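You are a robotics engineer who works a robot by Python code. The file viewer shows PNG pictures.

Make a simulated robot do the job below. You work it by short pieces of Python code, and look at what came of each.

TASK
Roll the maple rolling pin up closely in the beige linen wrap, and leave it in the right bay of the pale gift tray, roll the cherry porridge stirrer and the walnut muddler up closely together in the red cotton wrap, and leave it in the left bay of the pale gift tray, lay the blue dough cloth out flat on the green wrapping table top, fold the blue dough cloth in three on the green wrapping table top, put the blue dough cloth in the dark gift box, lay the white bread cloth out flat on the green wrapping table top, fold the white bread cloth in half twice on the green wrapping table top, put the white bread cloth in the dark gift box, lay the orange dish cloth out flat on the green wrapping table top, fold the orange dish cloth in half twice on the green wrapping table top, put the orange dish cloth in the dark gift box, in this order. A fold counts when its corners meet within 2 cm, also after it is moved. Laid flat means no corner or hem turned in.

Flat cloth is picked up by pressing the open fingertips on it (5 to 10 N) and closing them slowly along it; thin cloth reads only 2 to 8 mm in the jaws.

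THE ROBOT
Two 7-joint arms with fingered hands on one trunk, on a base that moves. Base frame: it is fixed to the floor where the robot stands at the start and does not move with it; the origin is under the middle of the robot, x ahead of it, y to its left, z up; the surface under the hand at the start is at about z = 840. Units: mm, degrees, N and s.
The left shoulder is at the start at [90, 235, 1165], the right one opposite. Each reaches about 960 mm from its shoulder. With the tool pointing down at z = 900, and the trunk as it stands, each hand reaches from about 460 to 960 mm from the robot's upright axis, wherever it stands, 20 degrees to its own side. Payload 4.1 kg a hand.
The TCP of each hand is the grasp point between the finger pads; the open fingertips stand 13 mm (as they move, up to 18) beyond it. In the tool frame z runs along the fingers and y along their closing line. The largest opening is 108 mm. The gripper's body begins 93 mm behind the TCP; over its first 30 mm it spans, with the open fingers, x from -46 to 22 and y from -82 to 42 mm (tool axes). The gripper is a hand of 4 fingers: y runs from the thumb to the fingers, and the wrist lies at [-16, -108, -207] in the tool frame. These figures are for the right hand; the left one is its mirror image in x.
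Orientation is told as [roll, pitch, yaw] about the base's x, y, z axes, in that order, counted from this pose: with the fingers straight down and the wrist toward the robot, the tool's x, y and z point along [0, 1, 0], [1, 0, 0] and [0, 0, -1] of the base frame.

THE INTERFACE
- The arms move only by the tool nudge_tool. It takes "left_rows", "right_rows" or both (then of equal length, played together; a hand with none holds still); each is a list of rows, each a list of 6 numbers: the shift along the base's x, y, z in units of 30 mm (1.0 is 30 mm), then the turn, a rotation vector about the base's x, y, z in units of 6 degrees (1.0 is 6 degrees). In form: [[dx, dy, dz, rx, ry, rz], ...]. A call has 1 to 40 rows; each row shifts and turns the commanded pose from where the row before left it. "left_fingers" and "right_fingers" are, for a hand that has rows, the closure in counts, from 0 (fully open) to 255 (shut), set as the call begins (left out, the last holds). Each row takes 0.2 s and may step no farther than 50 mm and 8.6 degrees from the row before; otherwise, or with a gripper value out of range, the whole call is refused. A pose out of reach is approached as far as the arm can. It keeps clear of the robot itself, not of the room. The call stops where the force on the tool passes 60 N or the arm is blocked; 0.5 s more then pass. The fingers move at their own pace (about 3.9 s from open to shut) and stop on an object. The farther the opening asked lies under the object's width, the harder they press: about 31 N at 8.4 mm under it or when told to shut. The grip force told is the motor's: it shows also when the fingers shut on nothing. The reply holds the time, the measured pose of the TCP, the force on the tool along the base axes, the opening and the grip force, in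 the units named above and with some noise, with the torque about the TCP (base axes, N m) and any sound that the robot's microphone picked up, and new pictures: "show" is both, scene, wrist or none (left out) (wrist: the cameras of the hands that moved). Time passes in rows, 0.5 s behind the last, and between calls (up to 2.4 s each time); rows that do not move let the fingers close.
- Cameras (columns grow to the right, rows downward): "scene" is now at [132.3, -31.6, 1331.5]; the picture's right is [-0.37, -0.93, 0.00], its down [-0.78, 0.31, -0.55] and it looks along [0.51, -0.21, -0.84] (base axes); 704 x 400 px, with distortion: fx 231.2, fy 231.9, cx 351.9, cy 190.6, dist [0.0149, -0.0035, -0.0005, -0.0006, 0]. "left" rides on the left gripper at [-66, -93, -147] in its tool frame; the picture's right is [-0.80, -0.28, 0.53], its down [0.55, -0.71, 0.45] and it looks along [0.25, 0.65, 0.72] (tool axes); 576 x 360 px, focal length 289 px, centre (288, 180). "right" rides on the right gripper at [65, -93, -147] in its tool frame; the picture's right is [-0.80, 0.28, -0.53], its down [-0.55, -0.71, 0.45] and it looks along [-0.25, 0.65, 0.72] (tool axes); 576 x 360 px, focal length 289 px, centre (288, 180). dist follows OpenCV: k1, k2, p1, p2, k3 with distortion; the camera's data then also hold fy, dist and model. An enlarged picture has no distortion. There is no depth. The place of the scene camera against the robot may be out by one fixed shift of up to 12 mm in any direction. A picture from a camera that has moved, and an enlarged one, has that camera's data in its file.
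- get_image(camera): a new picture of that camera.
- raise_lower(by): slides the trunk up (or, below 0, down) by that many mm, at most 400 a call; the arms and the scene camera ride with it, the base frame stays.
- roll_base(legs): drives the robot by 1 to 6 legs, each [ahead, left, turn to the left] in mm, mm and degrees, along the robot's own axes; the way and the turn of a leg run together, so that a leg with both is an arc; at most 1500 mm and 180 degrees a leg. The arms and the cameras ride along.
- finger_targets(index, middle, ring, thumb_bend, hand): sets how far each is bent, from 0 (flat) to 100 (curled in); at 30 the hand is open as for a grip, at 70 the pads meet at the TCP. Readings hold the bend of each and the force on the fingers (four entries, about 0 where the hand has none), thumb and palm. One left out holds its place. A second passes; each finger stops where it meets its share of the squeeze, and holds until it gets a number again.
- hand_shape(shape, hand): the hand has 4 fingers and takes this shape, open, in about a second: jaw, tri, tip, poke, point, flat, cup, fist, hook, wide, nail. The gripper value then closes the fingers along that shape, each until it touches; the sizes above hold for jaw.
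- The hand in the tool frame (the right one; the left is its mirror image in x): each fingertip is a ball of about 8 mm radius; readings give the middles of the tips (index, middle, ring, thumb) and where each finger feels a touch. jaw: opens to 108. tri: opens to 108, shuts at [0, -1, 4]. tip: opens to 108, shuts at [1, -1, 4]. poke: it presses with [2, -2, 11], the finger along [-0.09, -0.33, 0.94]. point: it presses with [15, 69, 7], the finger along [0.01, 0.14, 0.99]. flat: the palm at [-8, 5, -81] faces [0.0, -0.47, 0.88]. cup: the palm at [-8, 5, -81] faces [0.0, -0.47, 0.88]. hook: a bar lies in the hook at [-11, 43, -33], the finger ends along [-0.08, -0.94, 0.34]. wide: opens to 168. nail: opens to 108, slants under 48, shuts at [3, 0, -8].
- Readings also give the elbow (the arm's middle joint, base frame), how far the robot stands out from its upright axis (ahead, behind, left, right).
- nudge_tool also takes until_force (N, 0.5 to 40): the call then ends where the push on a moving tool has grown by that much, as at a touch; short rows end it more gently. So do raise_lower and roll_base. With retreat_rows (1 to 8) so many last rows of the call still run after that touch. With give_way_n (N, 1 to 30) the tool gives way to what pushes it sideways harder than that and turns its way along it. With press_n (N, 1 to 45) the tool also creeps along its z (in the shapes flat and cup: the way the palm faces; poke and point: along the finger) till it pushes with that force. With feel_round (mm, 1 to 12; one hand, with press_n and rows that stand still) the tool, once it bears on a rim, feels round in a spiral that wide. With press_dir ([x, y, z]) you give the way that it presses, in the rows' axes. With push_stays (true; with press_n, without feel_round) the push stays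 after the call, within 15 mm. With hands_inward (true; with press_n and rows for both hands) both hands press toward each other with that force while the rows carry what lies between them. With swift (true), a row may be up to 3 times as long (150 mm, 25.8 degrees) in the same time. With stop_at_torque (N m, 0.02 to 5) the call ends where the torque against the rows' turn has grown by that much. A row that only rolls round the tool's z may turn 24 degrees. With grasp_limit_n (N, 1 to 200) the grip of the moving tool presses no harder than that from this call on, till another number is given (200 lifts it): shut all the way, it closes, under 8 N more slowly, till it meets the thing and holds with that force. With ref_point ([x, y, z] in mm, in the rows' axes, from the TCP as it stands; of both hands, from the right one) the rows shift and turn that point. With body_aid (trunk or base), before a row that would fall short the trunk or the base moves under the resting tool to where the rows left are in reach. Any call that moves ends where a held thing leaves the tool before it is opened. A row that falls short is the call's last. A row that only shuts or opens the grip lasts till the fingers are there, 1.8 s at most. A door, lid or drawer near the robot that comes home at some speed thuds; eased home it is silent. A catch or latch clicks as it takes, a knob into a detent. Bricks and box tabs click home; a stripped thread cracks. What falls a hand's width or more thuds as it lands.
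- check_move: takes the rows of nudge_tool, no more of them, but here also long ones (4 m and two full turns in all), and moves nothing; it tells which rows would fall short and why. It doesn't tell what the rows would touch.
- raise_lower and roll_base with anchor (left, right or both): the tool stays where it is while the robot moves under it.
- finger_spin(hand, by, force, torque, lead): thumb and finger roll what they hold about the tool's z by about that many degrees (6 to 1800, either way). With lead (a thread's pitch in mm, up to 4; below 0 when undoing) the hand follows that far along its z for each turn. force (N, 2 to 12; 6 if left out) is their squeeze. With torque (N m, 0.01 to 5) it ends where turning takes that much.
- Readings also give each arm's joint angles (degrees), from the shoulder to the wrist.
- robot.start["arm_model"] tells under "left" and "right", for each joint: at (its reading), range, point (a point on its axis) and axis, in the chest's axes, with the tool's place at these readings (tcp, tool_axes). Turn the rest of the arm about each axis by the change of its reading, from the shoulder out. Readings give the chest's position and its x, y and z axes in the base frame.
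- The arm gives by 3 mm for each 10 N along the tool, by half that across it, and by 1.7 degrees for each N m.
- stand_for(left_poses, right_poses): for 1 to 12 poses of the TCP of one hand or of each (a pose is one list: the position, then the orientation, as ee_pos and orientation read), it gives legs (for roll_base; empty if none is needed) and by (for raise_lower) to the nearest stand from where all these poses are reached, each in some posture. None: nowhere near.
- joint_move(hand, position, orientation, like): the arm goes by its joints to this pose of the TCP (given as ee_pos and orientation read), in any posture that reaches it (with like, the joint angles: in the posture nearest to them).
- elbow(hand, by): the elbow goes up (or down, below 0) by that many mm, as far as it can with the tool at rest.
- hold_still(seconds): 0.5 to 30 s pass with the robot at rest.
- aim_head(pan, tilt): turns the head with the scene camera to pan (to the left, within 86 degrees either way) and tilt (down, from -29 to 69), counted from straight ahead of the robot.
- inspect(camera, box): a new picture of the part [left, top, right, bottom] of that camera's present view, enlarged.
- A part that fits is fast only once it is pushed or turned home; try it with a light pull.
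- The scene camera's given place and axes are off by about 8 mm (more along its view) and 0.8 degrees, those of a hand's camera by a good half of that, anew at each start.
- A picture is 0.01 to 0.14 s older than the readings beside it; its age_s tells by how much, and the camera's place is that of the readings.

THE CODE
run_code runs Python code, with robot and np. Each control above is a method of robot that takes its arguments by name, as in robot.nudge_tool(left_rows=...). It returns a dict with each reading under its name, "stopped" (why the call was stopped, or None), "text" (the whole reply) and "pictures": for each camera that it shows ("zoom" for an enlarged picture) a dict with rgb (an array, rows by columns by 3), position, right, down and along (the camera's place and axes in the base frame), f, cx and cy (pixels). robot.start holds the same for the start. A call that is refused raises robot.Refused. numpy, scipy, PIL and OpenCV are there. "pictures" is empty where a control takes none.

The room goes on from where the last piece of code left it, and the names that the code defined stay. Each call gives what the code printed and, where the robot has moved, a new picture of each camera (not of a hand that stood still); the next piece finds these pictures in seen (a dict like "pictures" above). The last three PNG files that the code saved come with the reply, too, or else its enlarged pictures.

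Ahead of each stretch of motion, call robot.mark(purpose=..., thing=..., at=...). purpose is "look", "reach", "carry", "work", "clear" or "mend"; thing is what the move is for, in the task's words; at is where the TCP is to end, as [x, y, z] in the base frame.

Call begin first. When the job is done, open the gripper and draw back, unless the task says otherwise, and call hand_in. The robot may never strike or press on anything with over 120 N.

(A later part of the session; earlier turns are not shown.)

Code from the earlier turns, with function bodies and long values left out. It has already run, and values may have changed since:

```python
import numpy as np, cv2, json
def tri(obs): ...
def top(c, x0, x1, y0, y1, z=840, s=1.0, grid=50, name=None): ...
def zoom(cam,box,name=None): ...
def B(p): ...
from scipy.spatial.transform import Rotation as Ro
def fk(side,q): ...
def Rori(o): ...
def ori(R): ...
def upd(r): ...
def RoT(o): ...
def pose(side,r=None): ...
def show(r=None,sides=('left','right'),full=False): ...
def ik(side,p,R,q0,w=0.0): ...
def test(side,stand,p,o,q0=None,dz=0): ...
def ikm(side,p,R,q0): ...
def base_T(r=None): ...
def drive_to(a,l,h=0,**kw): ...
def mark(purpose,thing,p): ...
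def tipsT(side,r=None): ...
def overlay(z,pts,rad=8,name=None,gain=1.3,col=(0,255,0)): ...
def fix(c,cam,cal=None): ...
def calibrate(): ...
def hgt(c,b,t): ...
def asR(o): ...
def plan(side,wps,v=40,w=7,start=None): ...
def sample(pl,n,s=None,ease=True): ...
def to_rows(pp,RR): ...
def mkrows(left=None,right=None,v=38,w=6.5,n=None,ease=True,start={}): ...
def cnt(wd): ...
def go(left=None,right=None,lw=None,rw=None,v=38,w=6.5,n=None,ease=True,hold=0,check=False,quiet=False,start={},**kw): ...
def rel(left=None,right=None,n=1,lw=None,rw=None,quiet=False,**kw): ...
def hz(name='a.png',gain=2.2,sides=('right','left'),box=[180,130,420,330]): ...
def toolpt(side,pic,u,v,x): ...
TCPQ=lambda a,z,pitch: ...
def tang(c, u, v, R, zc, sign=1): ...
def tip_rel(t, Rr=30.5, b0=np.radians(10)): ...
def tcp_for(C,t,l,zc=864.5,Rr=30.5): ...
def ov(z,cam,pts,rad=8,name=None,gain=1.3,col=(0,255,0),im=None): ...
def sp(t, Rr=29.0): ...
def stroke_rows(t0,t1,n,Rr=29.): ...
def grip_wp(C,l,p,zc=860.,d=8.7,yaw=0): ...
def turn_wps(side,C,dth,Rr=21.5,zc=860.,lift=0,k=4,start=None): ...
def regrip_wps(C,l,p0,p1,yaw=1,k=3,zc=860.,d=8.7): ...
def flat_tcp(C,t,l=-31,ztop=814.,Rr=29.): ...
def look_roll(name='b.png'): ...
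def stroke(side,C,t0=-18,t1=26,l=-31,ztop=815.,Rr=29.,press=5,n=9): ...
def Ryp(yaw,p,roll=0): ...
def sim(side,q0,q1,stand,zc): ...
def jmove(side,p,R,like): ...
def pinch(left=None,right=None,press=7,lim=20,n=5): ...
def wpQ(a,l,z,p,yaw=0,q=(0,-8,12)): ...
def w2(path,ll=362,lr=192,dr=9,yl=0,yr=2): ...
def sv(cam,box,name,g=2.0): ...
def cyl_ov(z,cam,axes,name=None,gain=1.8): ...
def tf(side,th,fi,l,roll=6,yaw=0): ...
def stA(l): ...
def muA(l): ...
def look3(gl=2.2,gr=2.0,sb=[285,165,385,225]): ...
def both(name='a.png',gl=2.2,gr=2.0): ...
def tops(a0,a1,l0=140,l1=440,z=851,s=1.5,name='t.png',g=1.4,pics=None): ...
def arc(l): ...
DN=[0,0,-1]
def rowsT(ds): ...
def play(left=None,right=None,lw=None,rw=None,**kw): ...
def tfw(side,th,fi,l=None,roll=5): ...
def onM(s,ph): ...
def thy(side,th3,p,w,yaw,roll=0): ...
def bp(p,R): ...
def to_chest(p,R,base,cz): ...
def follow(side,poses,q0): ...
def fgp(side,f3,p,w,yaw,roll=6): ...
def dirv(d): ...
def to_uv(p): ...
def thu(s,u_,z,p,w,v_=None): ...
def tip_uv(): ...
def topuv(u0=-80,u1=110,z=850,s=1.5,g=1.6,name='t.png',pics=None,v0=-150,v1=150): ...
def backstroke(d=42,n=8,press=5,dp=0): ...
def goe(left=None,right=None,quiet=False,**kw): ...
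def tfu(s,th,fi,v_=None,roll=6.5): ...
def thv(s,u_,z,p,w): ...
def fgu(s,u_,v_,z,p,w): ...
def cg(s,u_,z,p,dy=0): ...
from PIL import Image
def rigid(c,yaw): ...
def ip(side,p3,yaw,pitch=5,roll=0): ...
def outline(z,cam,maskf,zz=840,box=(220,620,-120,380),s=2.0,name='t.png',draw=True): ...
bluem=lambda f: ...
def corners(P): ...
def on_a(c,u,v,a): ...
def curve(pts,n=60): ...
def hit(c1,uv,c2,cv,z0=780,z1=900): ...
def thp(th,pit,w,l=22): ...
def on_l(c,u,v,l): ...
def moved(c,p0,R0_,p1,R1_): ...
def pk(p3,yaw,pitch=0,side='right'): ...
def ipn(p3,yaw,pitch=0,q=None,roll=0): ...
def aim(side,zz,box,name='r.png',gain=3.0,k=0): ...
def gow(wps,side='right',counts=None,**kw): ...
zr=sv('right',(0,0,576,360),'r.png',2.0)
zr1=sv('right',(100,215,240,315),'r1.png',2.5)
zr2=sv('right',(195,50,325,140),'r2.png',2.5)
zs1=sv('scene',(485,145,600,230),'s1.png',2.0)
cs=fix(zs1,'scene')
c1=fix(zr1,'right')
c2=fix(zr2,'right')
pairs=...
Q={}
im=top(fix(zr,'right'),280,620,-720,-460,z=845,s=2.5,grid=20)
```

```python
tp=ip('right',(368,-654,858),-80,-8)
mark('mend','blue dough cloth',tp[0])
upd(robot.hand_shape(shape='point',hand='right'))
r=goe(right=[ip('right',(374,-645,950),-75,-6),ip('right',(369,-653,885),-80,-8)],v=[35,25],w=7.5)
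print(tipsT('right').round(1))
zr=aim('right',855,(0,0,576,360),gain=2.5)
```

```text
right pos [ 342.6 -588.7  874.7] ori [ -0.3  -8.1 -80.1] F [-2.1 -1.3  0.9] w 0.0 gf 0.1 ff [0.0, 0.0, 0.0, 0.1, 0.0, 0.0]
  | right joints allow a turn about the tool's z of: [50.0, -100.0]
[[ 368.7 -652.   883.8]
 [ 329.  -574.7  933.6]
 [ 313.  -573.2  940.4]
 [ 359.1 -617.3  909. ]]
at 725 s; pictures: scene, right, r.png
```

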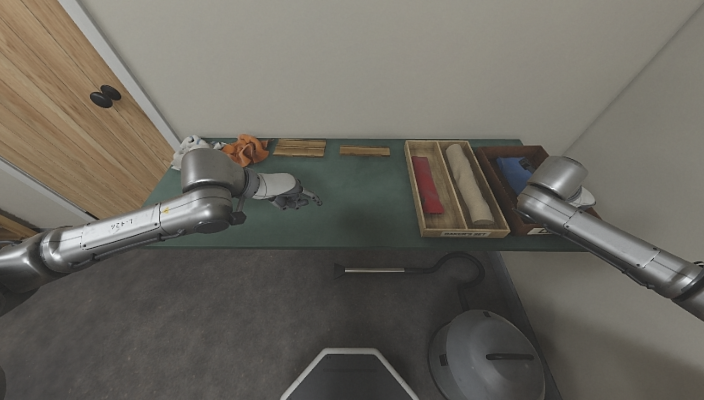

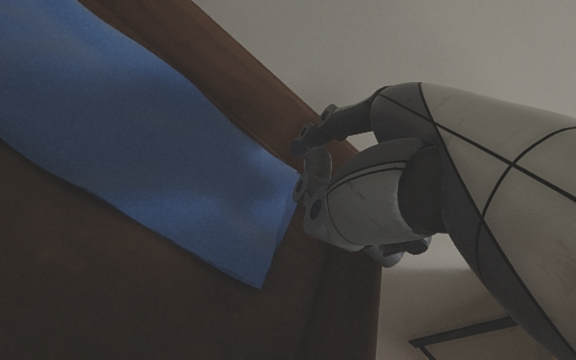

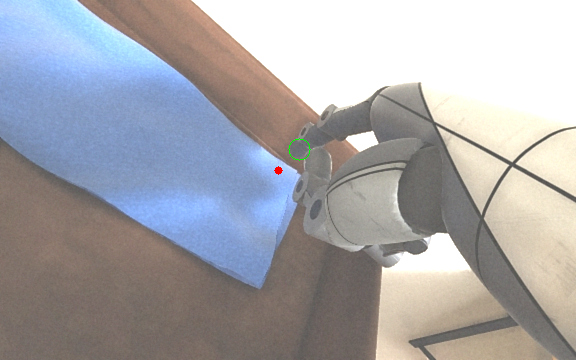

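```python
r=go(right=[ip('right',(370,-654,867),-80,-8),ip('right',(365,-658,857),-80,-8),ip('right',(363,-666,856.5),-80,-8)],v=[10,5,4],ease=False,hold=2)
print(tipsT('right').round(1))
zr=sv('right',(200,100,380,300),'r.png',3.0)
```

```text
right pos [ 337.  -601.4  846.8] ori [  0.2  -8.  -80.1] F [-0.1 -0.5 -0.8] w 0.0 gf 0.1 ff [0.1, 0.1, 0.1, 0.0, 0.0, 0.0]
  | right joints allow a turn about the tool's z of: [60.0, -100.0]
[[ 363.2 -664.6  855.9]
 [ 322.9 -587.6  905.6]
 [ 306.9 -586.2  912.3]
 [ 353.3 -630.1  881.2]]
at 727 s; pictures: scene, right, r.png
```

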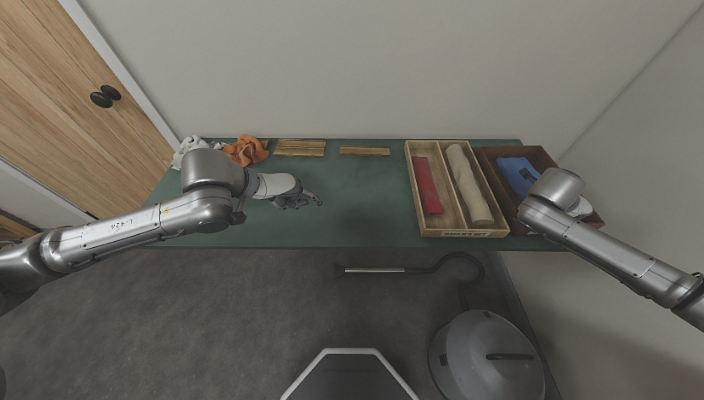

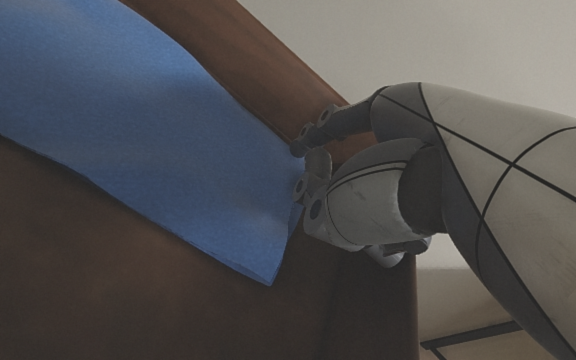

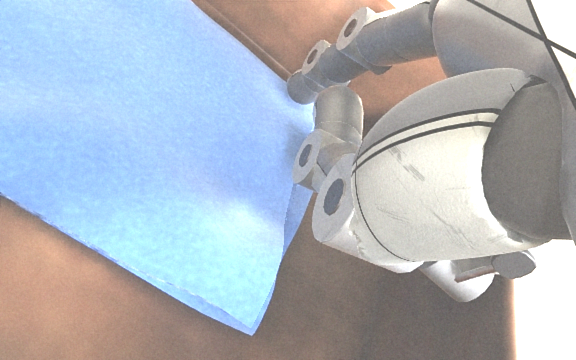

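```python
z0=zoom('right',(150,60,400,320))
im=top(fix(z0,'right'),310,460,-700,-530,z=852,s=4,grid=10)
Image.fromarray(np.clip(im*2.0,0,255).astype(np.uint8)).save('t.png')
z1=sv('right',(270,120,330,180),'r.png',3.2)
```

```text
at 727 s; pictures: t.png, r.png
```

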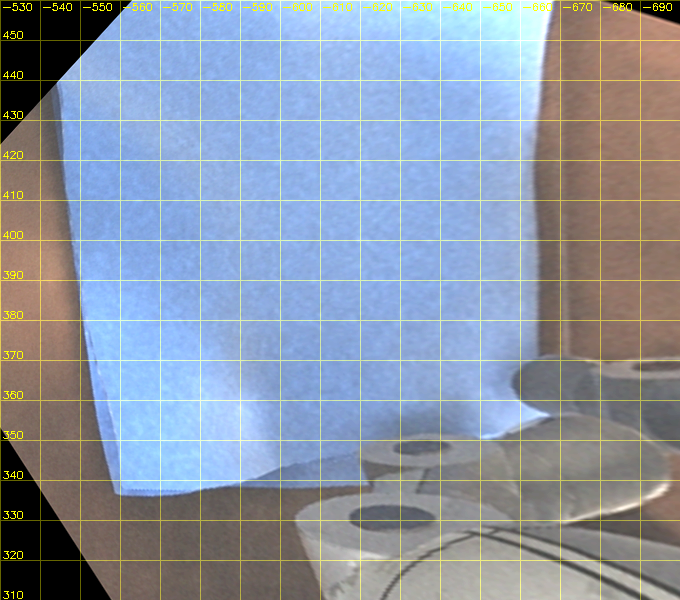

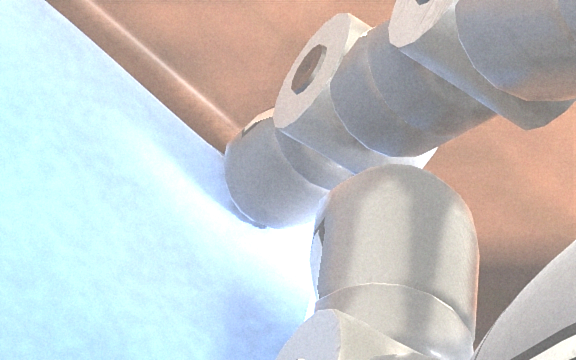

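```python
r=go(right=[ip('right',(364,-665,864),-80,-8),ip('right',(367,-656,864),-80,-8),ip('right',(366,-656,854.5),-80,-8)],v=[8,9,5],ease=False,hold=3)
print(tipsT('right').round(1))
```

```text
right pos [ 339.7 -591.4  845.5] ori [  0.3  -8.3 -80.1] F [-1.  -1.4  2.6] w 0.0 gf 0.1 ff [0.0, 0.0, 0.1, 0.0, 0.0, 0.1]
  | right joints allow a turn about the tool's z of: [60.0, -100.0]
[[ 367.3 -655.9  855.5]
 [ 325.4 -577.3  904.2]
 [ 309.4 -575.8  910.9]
 [ 355.9 -619.9  880.1]]
at 729 s; pictures: scene, right
```

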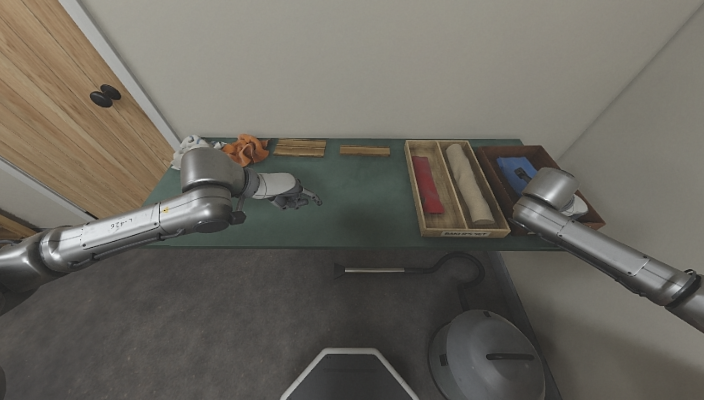

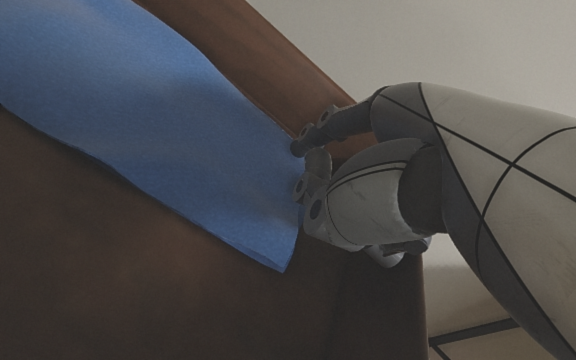

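```python
r=rel(right=(-2,-11,-0.3),n=4,quiet=True)
r=rel(right=(0,0,0),n=2)
print(tipsT('right').round(1))
z0=zoom('right',(150,60,400,320))
im=top(fix(z0,'right'),310,460,-700,-530,z=852,s=4,grid=10)
Image.fromarray(np.clip(im*2.0,0,255).astype(np.uint8)).save('t.png')
```

```text
right pos [ 337.9 -602.1  846. ] ori [  0.1  -8.3 -79.9] F [-0.6  0.3  3. ] w 0.0 gf 0.1 ff [0.0, 0.0, 0.0, 0.0, 0.1, 0.0]
  | right joints allow a turn about the tool's z of: [60.0, -100.0]
[[ 364.6 -664.1  855.6]
 [ 323.8 -588.   904.7]
 [ 307.8 -586.5  911.5]
 [ 354.3 -630.5  880.5]]
at 730 s; pictures: scene, right, t.png
```

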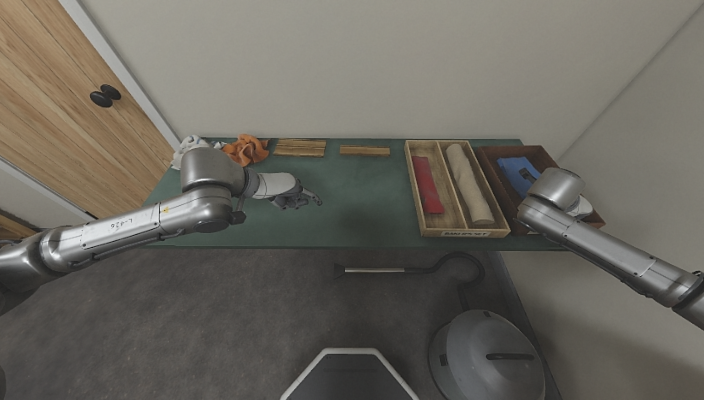

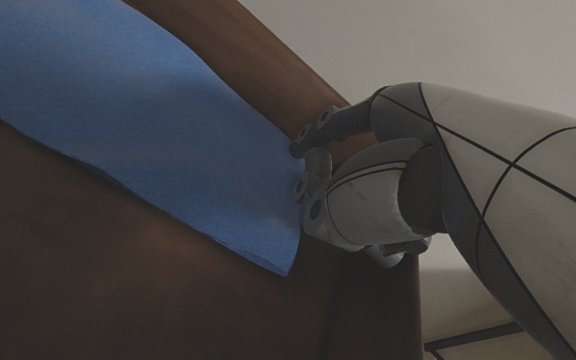

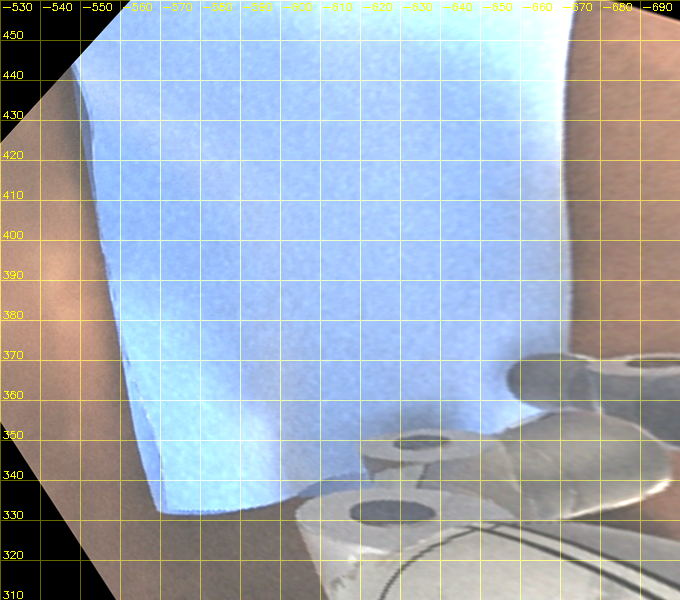

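```python
mark('clear','blue dough cloth',(400,-620,1030))
r=goe(right=[ip('right',(364,-665,880),-80,-8),ip('right',(375,-655,950),-70,-5),((400,-620,1030),Ryp(-10,15))],v=[12,35,38],w=7.8)
zr=sv('right',(0,0,576,360),'r.png',2.0)
zs1=sv('scene',(485,145,600,230),'s1.png',2.0)
```

```text
right pos [ 400.4 -621.1 1028.1] ori [ -0.1  15.3 -10. ] F [-0.1 -0.1 -0.4] w 0.0 gf 0.0 ff [0.1, 0.0, 0.0, 0.0, 0.1, 0.0]
  | right joints allow a turn about the tool's z of: [140.0, -80.0]
at 734 s; pictures: scene, right, r.png, s1.png
```

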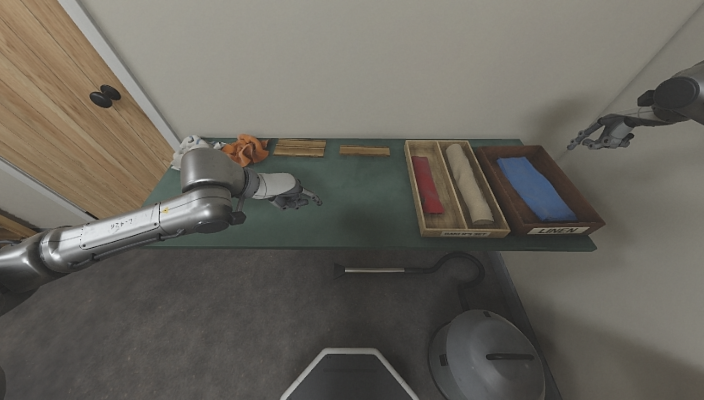

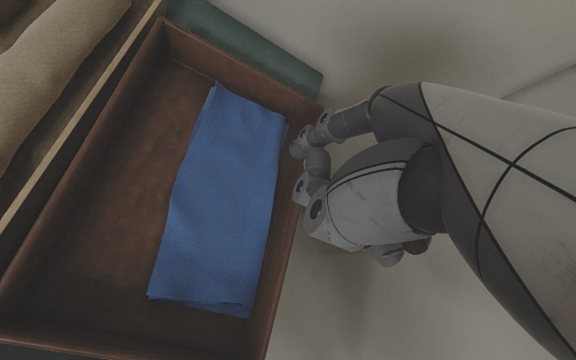

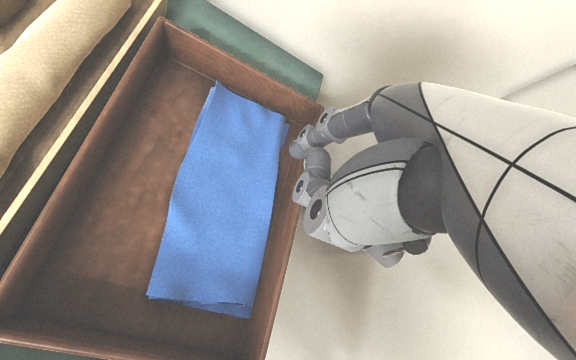

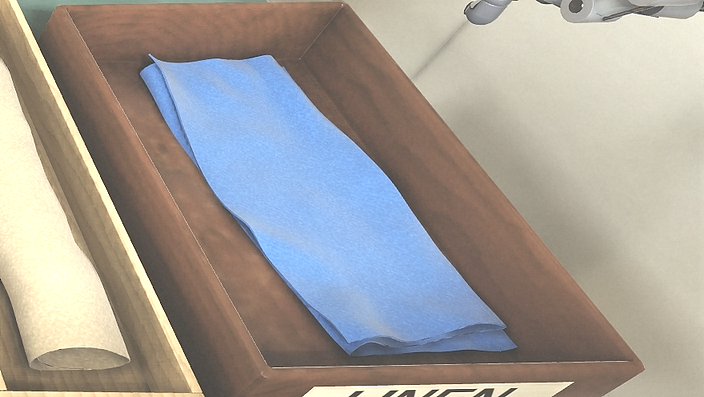

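```python
zr1=sv('right',(135,255,265,336),'r1.png',2.5)
zr2=sv('right',(190,65,310,140),'r2.png',2.5)
```

```text
at 734 s; pictures: r1.png, r2.png
```

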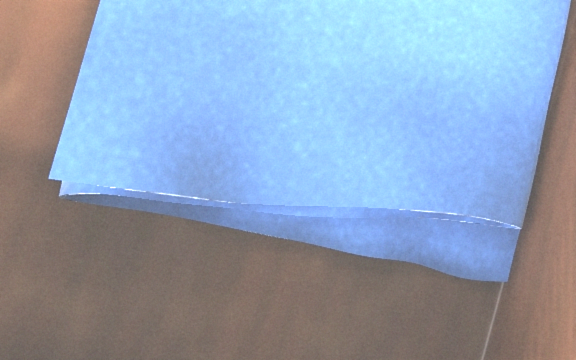

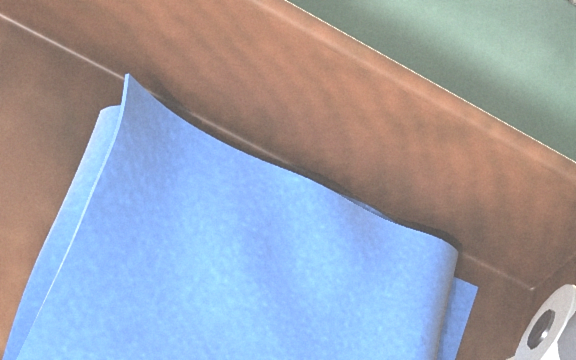

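```python
cs=fix(zs1,'scene');c1=fix(zr1,'right');c2=fix(zr2,'right')
pairs={'NRc':(c1,(521,229),(507,326)),'NRb':(c1,(509,281),(518,347)),'NLt':(c1,(49,179),(348,343)),'NLc':(c1,(60,195),(350,355)),
'FLt':(c2,(128,74),(150,53)),'FLc':(c2,(103,108),(140,69)),'FRc':(c2,(458,248),(272,56)),'FRb':(c2,(477,286),(285,68))}
Q={}
for k,(c,a,b) in pairs.items():
    P,e=tri([(c,*a),(cs,*b)]);Q[k]=P;print(k,P.round(1),e)
for a,b in (('NRc','NRb'),('NLt','NLc'),('FLt','FLc'),('FRc','FRb')): print(a,b,(Q[a]-Q[b]).round(1),np.linalg.norm(Q[a]-Q[b]).round(1))
zh=sv('scene',(160,120,290,190),'s1.png',1.5)
```

```text
NRc [ 348.  -680.6  854.1] [array([2.8, 5.8]), array([-3.2, -1.1])]
NRb [ 335.4 -683.4  849.5] [array([3. , 5.9]), array([-3.3, -1.1])]
NLt [ 331.5 -568.9  858.8] [array([2.6, 8.8]), array([-3.4, -1.9])]
NLc [ 328.1 -573.1  850.8] [array([3. , 9.9]), array([-4. , -2.2])]
FLt [ 585.2 -541.9  867. ] [array([-0.4,  4.7]), array([-0.6, -1.4])]
FLc [ 581.5 -539.5  853.5] [array([-0.2,  3.6]), array([-0.5, -1.1])]
FRc [ 594.3 -644.4  856.9] [array([-0.3,  4.2]), array([-0.8, -1.4])]
FRb [ 589.8 -656.1  849.6] [array([-0.3,  7. ]), array([-1.5, -2.3])]
NRc NRb [12.6  2.8  4.6] 13.7
NLt NLc [3.5 4.2 8. ] 9.7
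FLt FLc [ 3.7 -2.3 13.6] 14.2
FRc FRb [ 4.5 11.7  7.3] 14.5
at 734 s; pictures: s1.png
```

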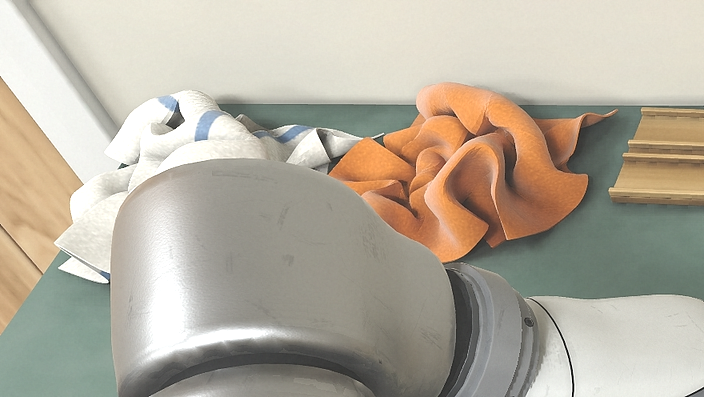

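```python
mark('reach','white bread cloth',(302,389,923))
r=drive_to(-194,240,0)
show()
zh=sv('scene',(170,110,360,220),'s1.png',1.4)
```

```text
base [-192.5  244.5   -0.5]
left pos [305.  386.2 923.1] ori [  0.3  -2.6 -55.2] F [-0.1  0.3  0.5] w 0.0 gf 0.1 ff [0.0, 0.0, 0.0, 0.0, 0.1, 0.1]
right pos [ 392.6 -367.  1026.4] ori [  0.   15.3 -11. ] F [ 0.2 -0.5  0.8] w 0.0 gf 0.1 ff [0.1, 0.1, 0.0, 0.0, 0.1, 0.1]
at 736 s; pictures: scene, right, left, s1.png
```

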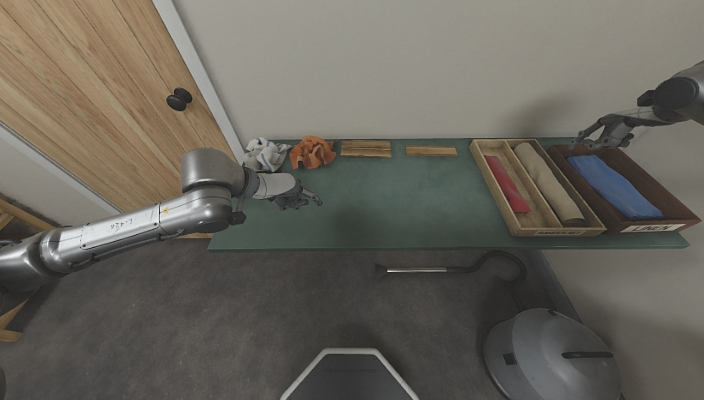

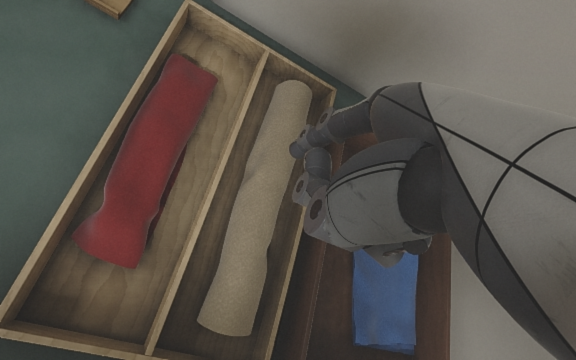

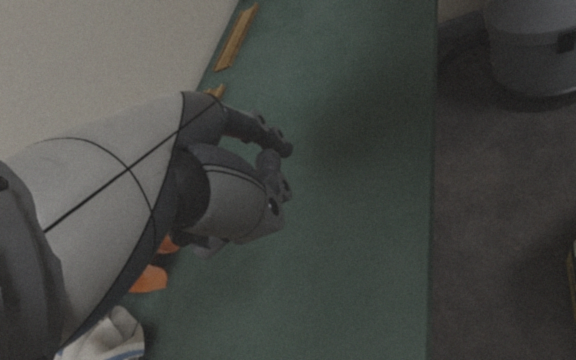

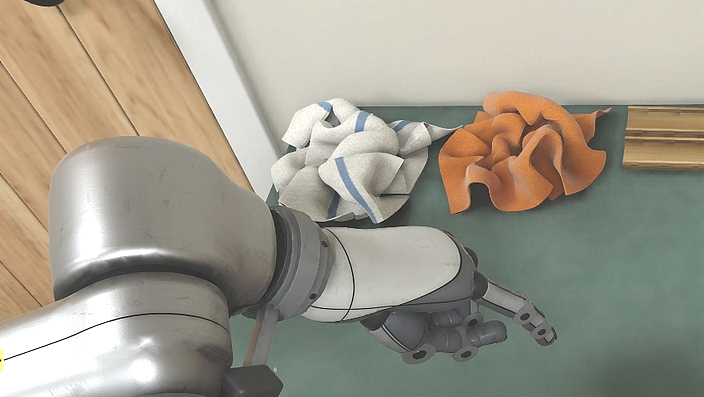

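```python
zs=sv('scene',(232,130,308,175),'s1.png',1.3)
zs0=zoom('scene',(220,120,350,195))
im=top(fix(zs0,'scene'),480,720,280,680,z=842,s=2.5,grid=20); Image.fromarray(im).save('t.png')
```

```text
at 736 s; pictures: s1.png, t.png
```

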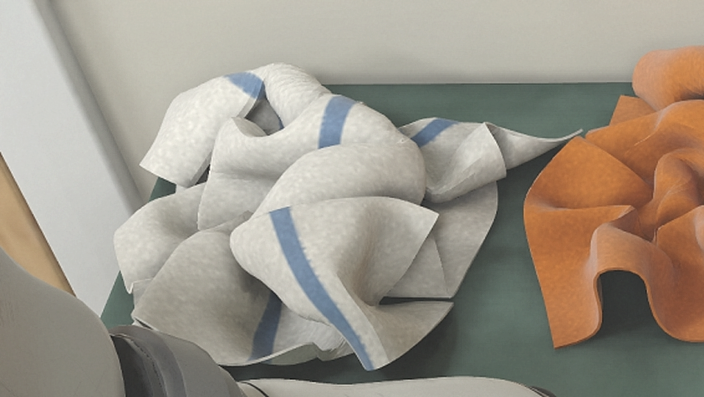

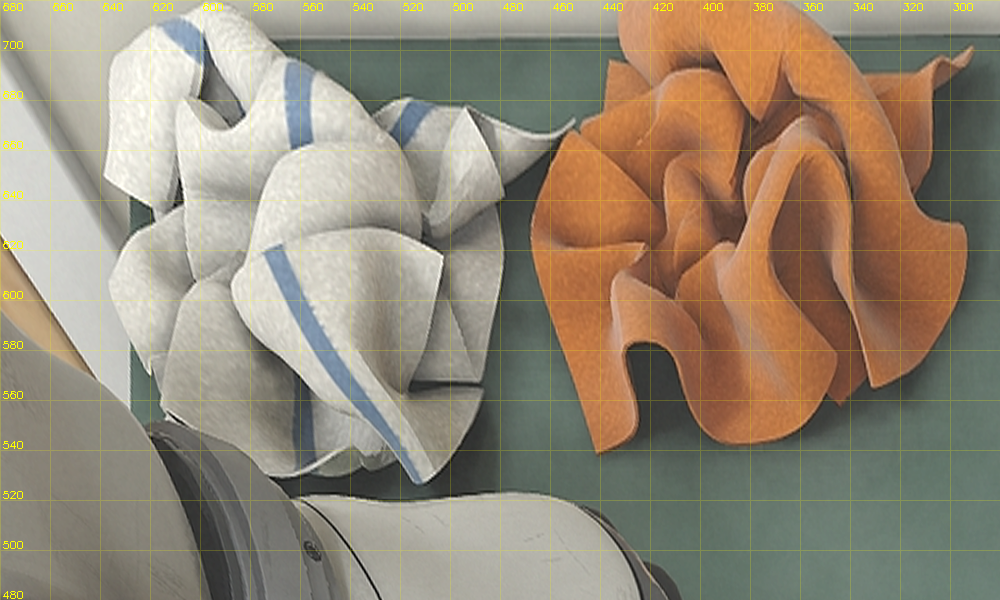

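```python
Lp=ip('left',(535,640,955),-20,0); Rp=ip('right',(520,450,955),35,0)
mark('reach','white bread cloth',Lp[0])
go(left=[ip('left',(420,520,975),-35,0),Lp],right=[ip('right',(470,0,1000),10,5),Rp],check=True)
```

```text
check 23 every row is in reach
left fingertips at the last pose, as now bent (base frame): [[723.0, 419.0, 955.0], [682.0, 488.0, 1015.0], [690.0, 502.0, 1022.0], [700.0, 444.0, 983.0]]
right fingertips at the last pose, as now bent (base frame): [[644.0, 245.0, 956.0], [577.0, 201.0, 1017.0], [578.0, 185.0, 1024.0], [613.0, 233.0, 986.0]]
at 736 s; pictures: scene
```

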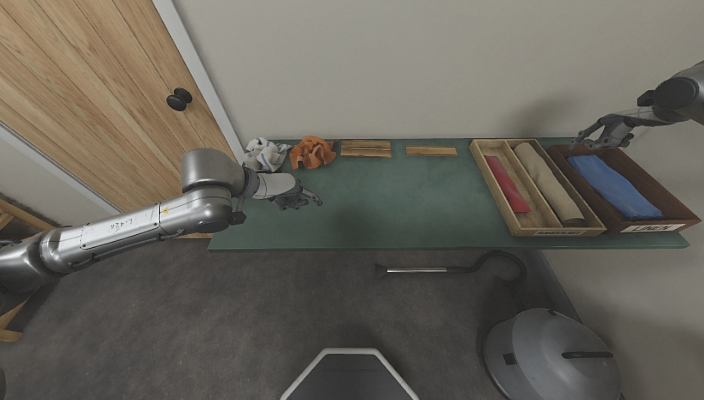

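```python
r=goe(left=[ip('left',(420,520,975),-35,0),Lp],right=[ip('right',(470,0,1000),10,5),Rp],v=42)
zl=sv('left',(0,0,576,360),'l.png',1.8); zr=sv('right',(0,0,576,360),'r.png',1.6)
```

```text
left pos [475.8 680.2 954.3] ori [  0.   0. -20.] F [-1.3 -0.4  1.3] w 0.0 gf 0.0 ff [0.1, 0.0, 0.0, 0.1, 0.0, 0.1]
right pos [472.9 401.2 955.1] ori [-0.2  0.1 34.8] F [-0.1 -0.6  0.1] w 0.0 gf 0.1 ff [0.1, 0.0, 0.0, 0.0, 0.1, 0.0]
  | left joints allow a turn about the tool's z of: [170.0, -160.0]
  | right joints allow a turn about the tool's z of: [80.0, -80.0]
at 741 s; pictures: scene, right, left, l.png, r.png
```

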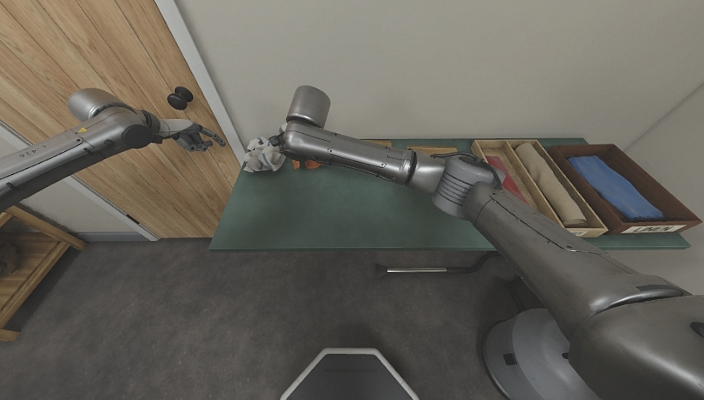

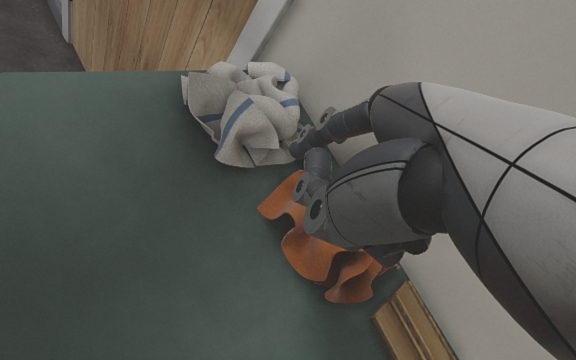

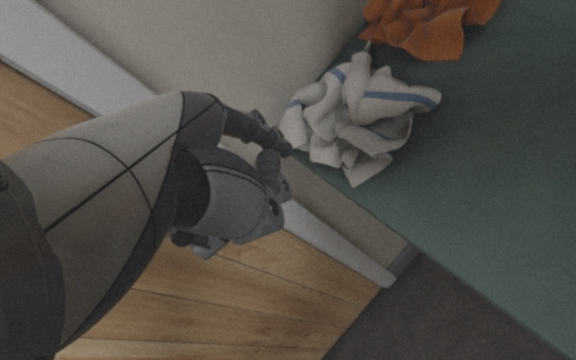

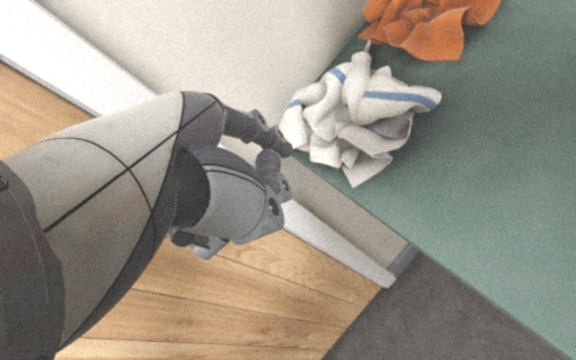

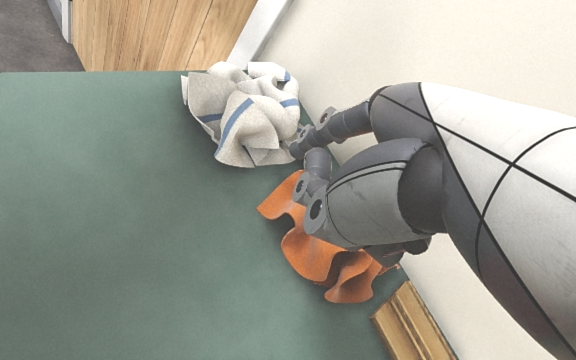

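```python
def svb(cam,box,name,g=2.0,k=1.8):
    z=zoom(cam,box); im=cv2.resize(np.clip(z['rgb']*g,0,255).astype(np.uint8),None,fx=k,fy=k,interpolation=cv2.INTER_CUBIC); Image.fromarray(im).save(name); return z
zl=svb('left',(270,35,450,195),'l.png',2.0); zr=svb('right',(165,55,320,175),'r.png',1.7)
print(zl['rgb'].shape,zr['rgb'].shape)
```

```text
(360, 576, 3) (360, 576, 3)
at 741 s; pictures: l.png, r.png
```

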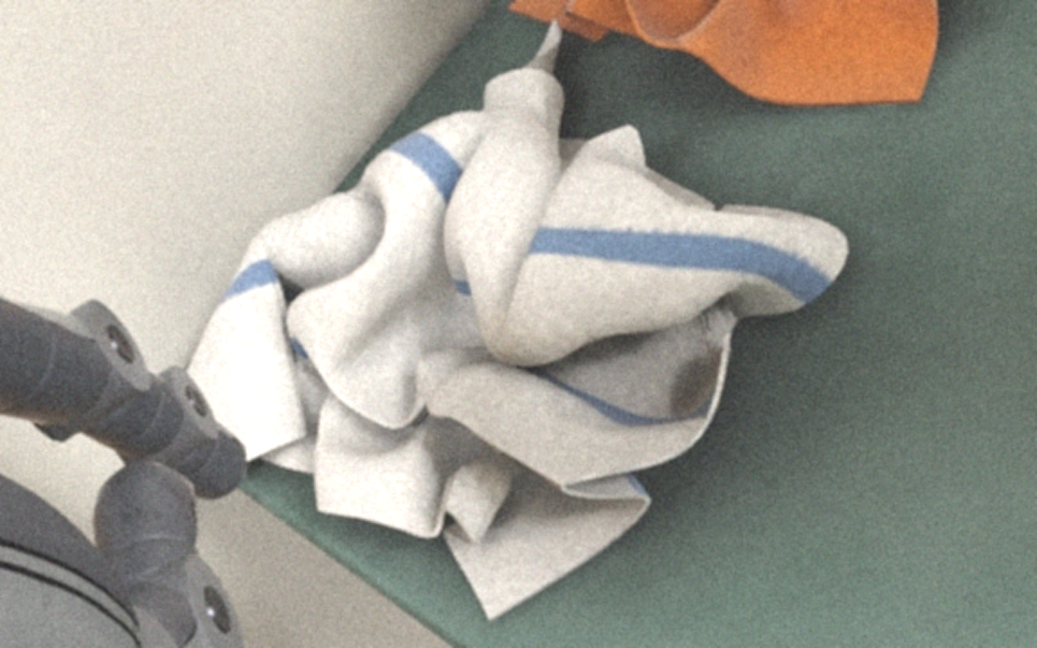

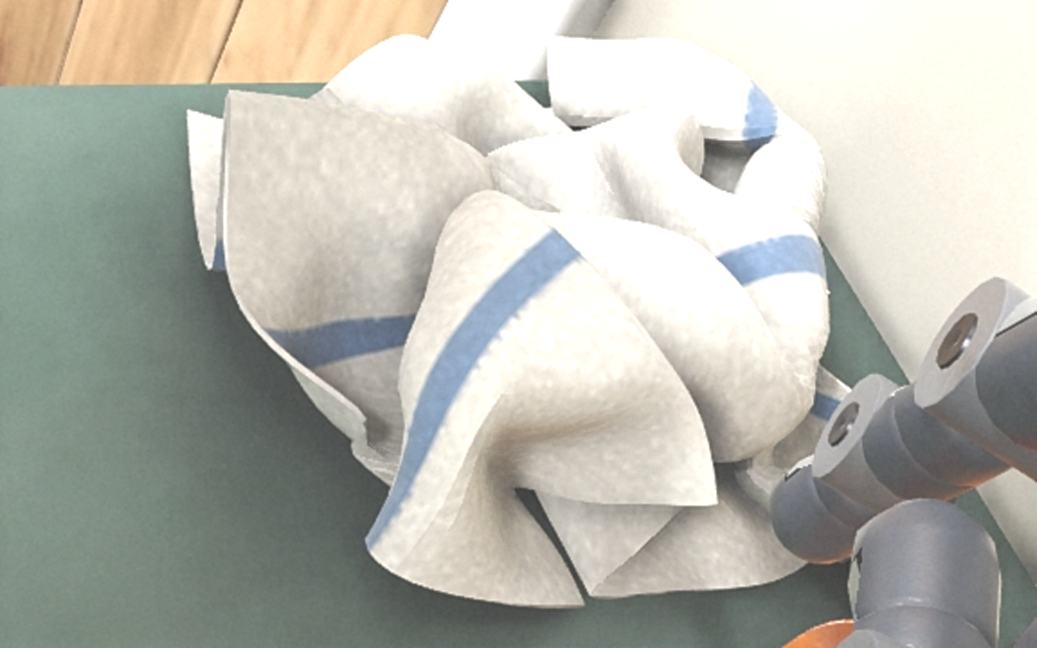

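```python
cs=fix(zs,'scene');cl=fix(zl,'left');cr=fix(zr,'right');k=1.8
def t3(name,**o):
    cams={'s':(cs,1),'l':(cl,k),'r':(cr,k)}
    P,e=tri([(cams[c][0],u/cams[c][1],v/cams[c][1]) for c,(u,v) in o.items()]); print(name,P.round(1),[x.tolist() for x in e]); return P
t3('NL',l=(492,617),r=(188,110))
t3('NL hem bend',l=(650,498),r=(210,270))
t3('upper fold tip',l=(562,487),r=(229,91))
t3('NR',s=(452,304),r=(583,605),l=(720,206))
t3('NR sr',s=(452,304),r=(583,605))
t3('stripe end',s=(370,370),r=(368,543),l=(826,290))
t3('fold tip',s=(438,213),r=(716,504),l=(632,126))
t3('low tip',s=(451,297),r=(592,596))
t3('FR',s=(582,131),l=(556,20))
t3('FL',s=(139,165),r=(548,38))
t3('crotch',s=(378,303),r=(516,490))
```

```text
NL [537.  620.  840.6] [[-1.9, -1.7], [-2.9, 1.2]]
NL hem bend [519.  574.3 848.2] [[-0.6, -0.5], [-0.8, 0.3]]
upper fold tip [520.5 591.2 879.2] [[-2.3, -2.0], [-3.4, 1.5]]
NR [569.6 487.9 836.9] [[2.3, -2.2], [-1.6, -1.5], [0.9, 1.0]]
NR sr [572.2 489.2 833.4] [[2.4, -0.7], [-1.9, -1.7]]
stripe end [519.5 508.2 849.6] [[1.0, -1.2], [-3.0, 0.6], [-1.2, -0.5]]
fold tip [590.  490.6 866.8] [[2.0, 0.5], [-3.2, -0.7], [-1.6, -1.6]]
low tip [574.1 489.7 835.5] [[1.9, -0.6], [-1.5, -1.4]]
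FR [665.3 447.7 846.8] [[-0.0, -0.2], [0.1, 0.1]]
FL [644.5 635.4 846.1] [[-0.1, -0.7], [-0.5, 0.4]]
crotch [571.4 519.5 834.3] [[2.2, 0.3], [-0.9, -2.0]]
at 741 s; pictures: none, as the robot has not moved
```

```python
def chk(L=None,Rr=None):
    "check long rows through the waypoints"
    a={}
    for s,W in (('left',L),('right',Rr)):
        if not W: continue
        p,R=pose(s); rows=[]
        for q,Q in W:
            rv=Ro.from_matrix(Q@R.T).as_rotvec(degrees=True)
            rows.append(list(map(float,np.r_[B(np.array(q)-p)/30,B(rv)/6]))); p,R=np.array(q,float),Q
        a[s+'_rows']=rows
    r=robot.check_move(**a); print('\n'.join(l for l in r['text'].split('\n') if 'fingertips' not in l)); return r
zt=848
LW=[(543,607,-65),(400,606,-65),(272,590,-65),(264,490,-65),(264,370,-60),(265,220,-55),(266,60,-50),(266,-130,-50)]
RW=[(557,499,45),(410,490,45),(285,460,45),(290,345,45),(370,225,45),(480,130,40),(548,20,30),(550,-130,15)]
chk([ip('left',(a,l,zt),y,-8) for a,l,y in LW],[ip('right',(a,l,zt),y,-8) for a,l,y in RW])
```

```text
every row is in reach
at 741 s; pictures: scene
```

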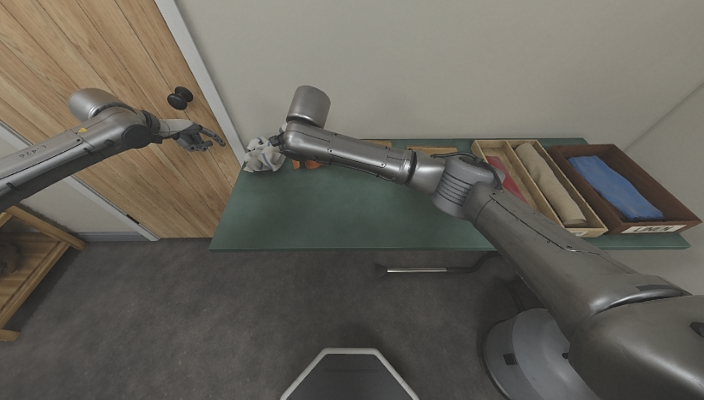

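```python
mark('reach','white bread cloth',ip('left',(543,607,848),-65,-8)[0])
r=goe(left=[ip('left',(540,618,900),-60,-8),ip('left',(542,610,868),-65,-8)],right=[ip('right',(553,487,900),43,-8),ip('right',(556,496,868),45,-8)],v=[30,18])
print(tipsT('left')[0].round(1),tipsT('right')[0].round(1))
zl=aim('left',841,(230,90,390,230),'l.png',2.2); zr=aim('right',841,(200,85,360,225),'r.png',2.0)
```

```text
left pos [527.2 677.7 857.9] ori [ -0.1  -8.3 -65. ] F [-0.4 -1.3  1.7] w 0.0 gf 0.1 ff [0.0, 0.0, 0.0, 0.0, 0.0, 0.0]
right pos [518.6 438.  857.7] ori [-0.  -7.9 45.2] F [-0.1 -0.  -0.1] w 0.0 gf 0.1 ff [0.0, 0.0, 0.0, 0.1, 0.0, 0.1]
  | left joints allow a turn about the tool's z of: [10.0, -200.0]
  | right joints allow a turn about the tool's z of: [60.0, -40.0]
[541.6 610.1 867.1] [555.9 495.9 867.3]
at 744 s; pictures: scene, right, left, l.png, r.png
```

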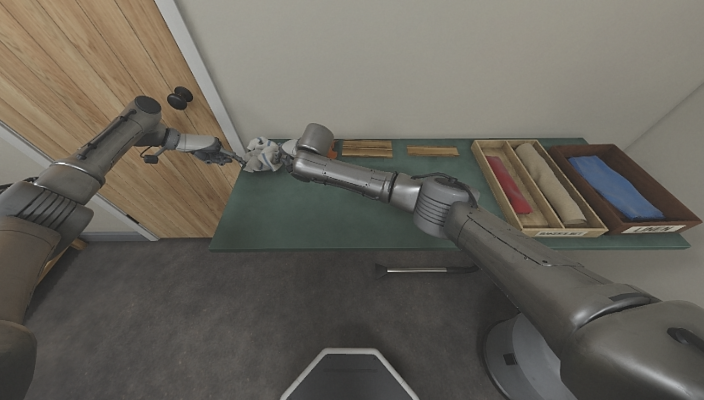

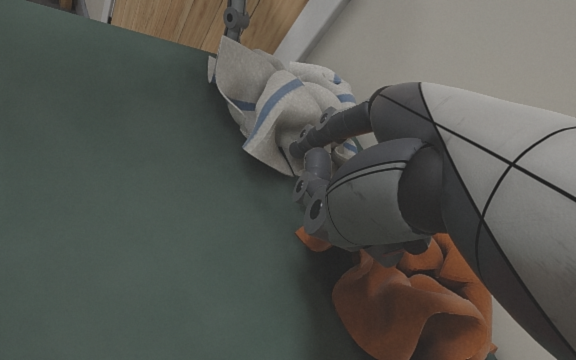

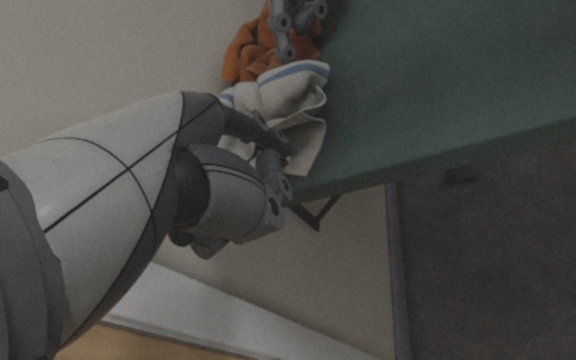

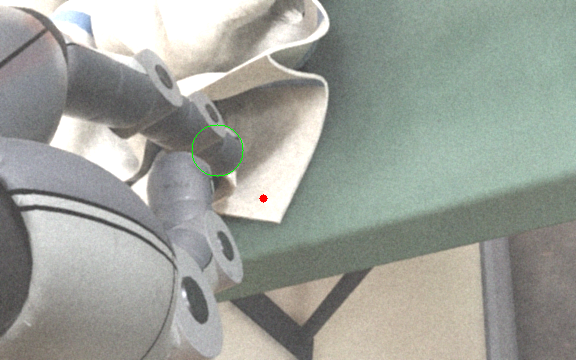

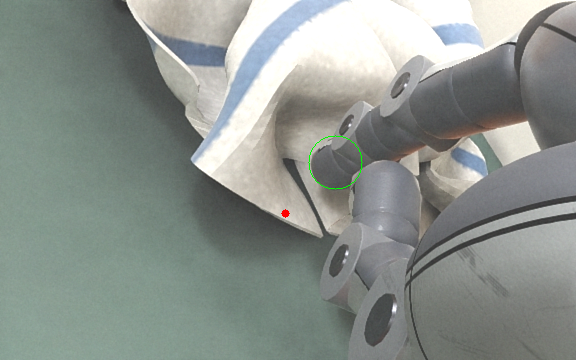

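```python
mark('work','white bread cloth',ip('left',(542,606,848),-65,-8)[0])
r=go(left=[ip('left',(542,606,849.5),-65,-8)],right=[ip('right',(558,501,849.5),45,-8)],v=8,quiet=True)
r=rel(left=(0,0,0),right=(0,0,0),n=4,press_n=5,press_dir=DN)
print(tipsT('left')[0].round(1),tipsT('right')[0].round(1))
zl=sv('left',(230,90,390,230),'l.png',2.2); zr=sv('right',(200,85,360,225),'r.png',2.0)
```

```text
left pos [526.6 672.9 837.7] ori [ -0.1  -8.2 -65.1] F [-0.6  0.1  5.2] w 0.0 gf 0.0 ff [0.0, 0.0, 0.1, 0.0, 0.0, 0.0]
right pos [519.7 442.5 837.1] ori [ 0.  -8.2 45.2] F [-0.7 -0.4  2.2] w 0.0 gf 0.1 ff [0.0, 0.0, 0.0, 0.0, 0.1, 0.0]
  | left joints allow a turn about the tool's z of: [10.0, -200.0]
  | right joints allow a turn about the tool's z of: [60.0, -30.0]
[541.8 604.4 848.3] [556.9 501.6 847.7]
at 746 s; pictures: scene, right, left, l.png, r.png
```

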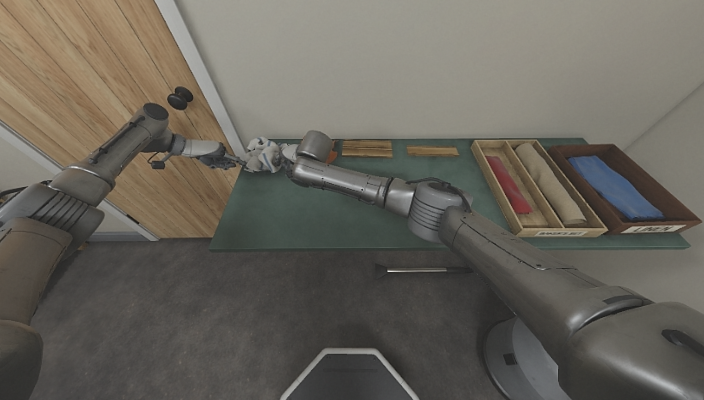

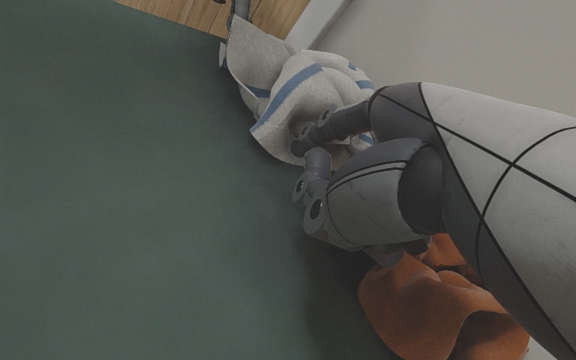

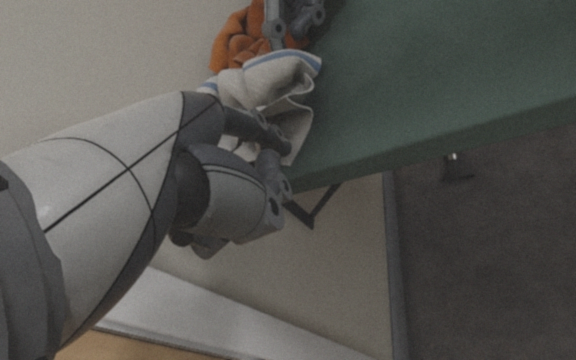

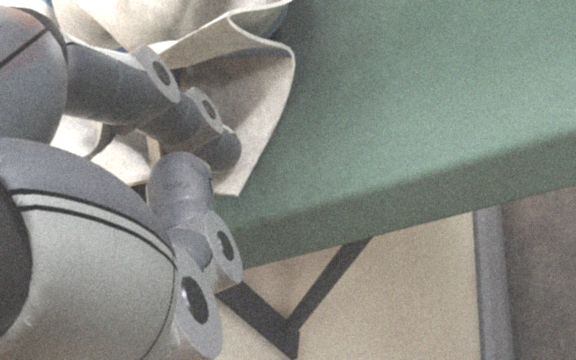

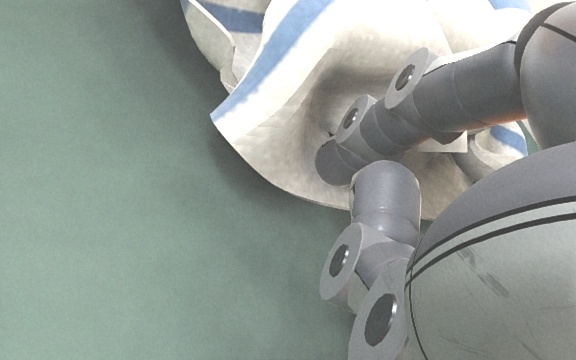

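```python
def drag(LW=None,RW=None,v=25,N=5,pitch=-8,**kw):
    W={}
    for s,w in (('left',LW),('right',RW)):
        if w:
            z=pose(s)[0][2]; W[s]=[]
            for a,l,y in w:
                p,R=ip(s,(a,l,848),y,pitch); p[2]=z; W[s].append((p,R))
    r=go(**W,v=v,press_n=N,press_dir=DN,**kw)
    print('tips',[tipsT(s)[0].round(1).tolist() for s in W]); return r
r=rel(right=(0,0,0),n=2,press_n=5,press_dir=DN,quiet=True)
r=drag([(470,606,-65),(380,604,-63)],[(480,495,45),(388,478,45)],v=22)
zs=sv('scene',(200,120,400,260),'s.png',1.4)
```

```text
left pos [361.9 670.5 837.8] ori [  0.1  -8.1 -62.8] F [-1.3 -0.9  5.8] w 103.7 gf 0.0 ff [0.0, 0.0, 0.0, 0.0, 0.1, 0.1]
right pos [350.9 420.2 836.5] ori [ 0.  -8.6 44.7] F [ 1.7 -0.8  5.7] w 103.7 gf 0.0 ff [0.5, 0.0, 0.0, 0.0, 0.0, 0.0]
  | left joints allow a turn about the tool's z of: [150.0, -150.0]
  | right joints allow a turn about the tool's z of: [50.0, -150.0]
tips [[378.8, 603.2, 847.6], [388.7, 478.3, 847.2]]
at 751 s; pictures: scene, right, left, s.png
```

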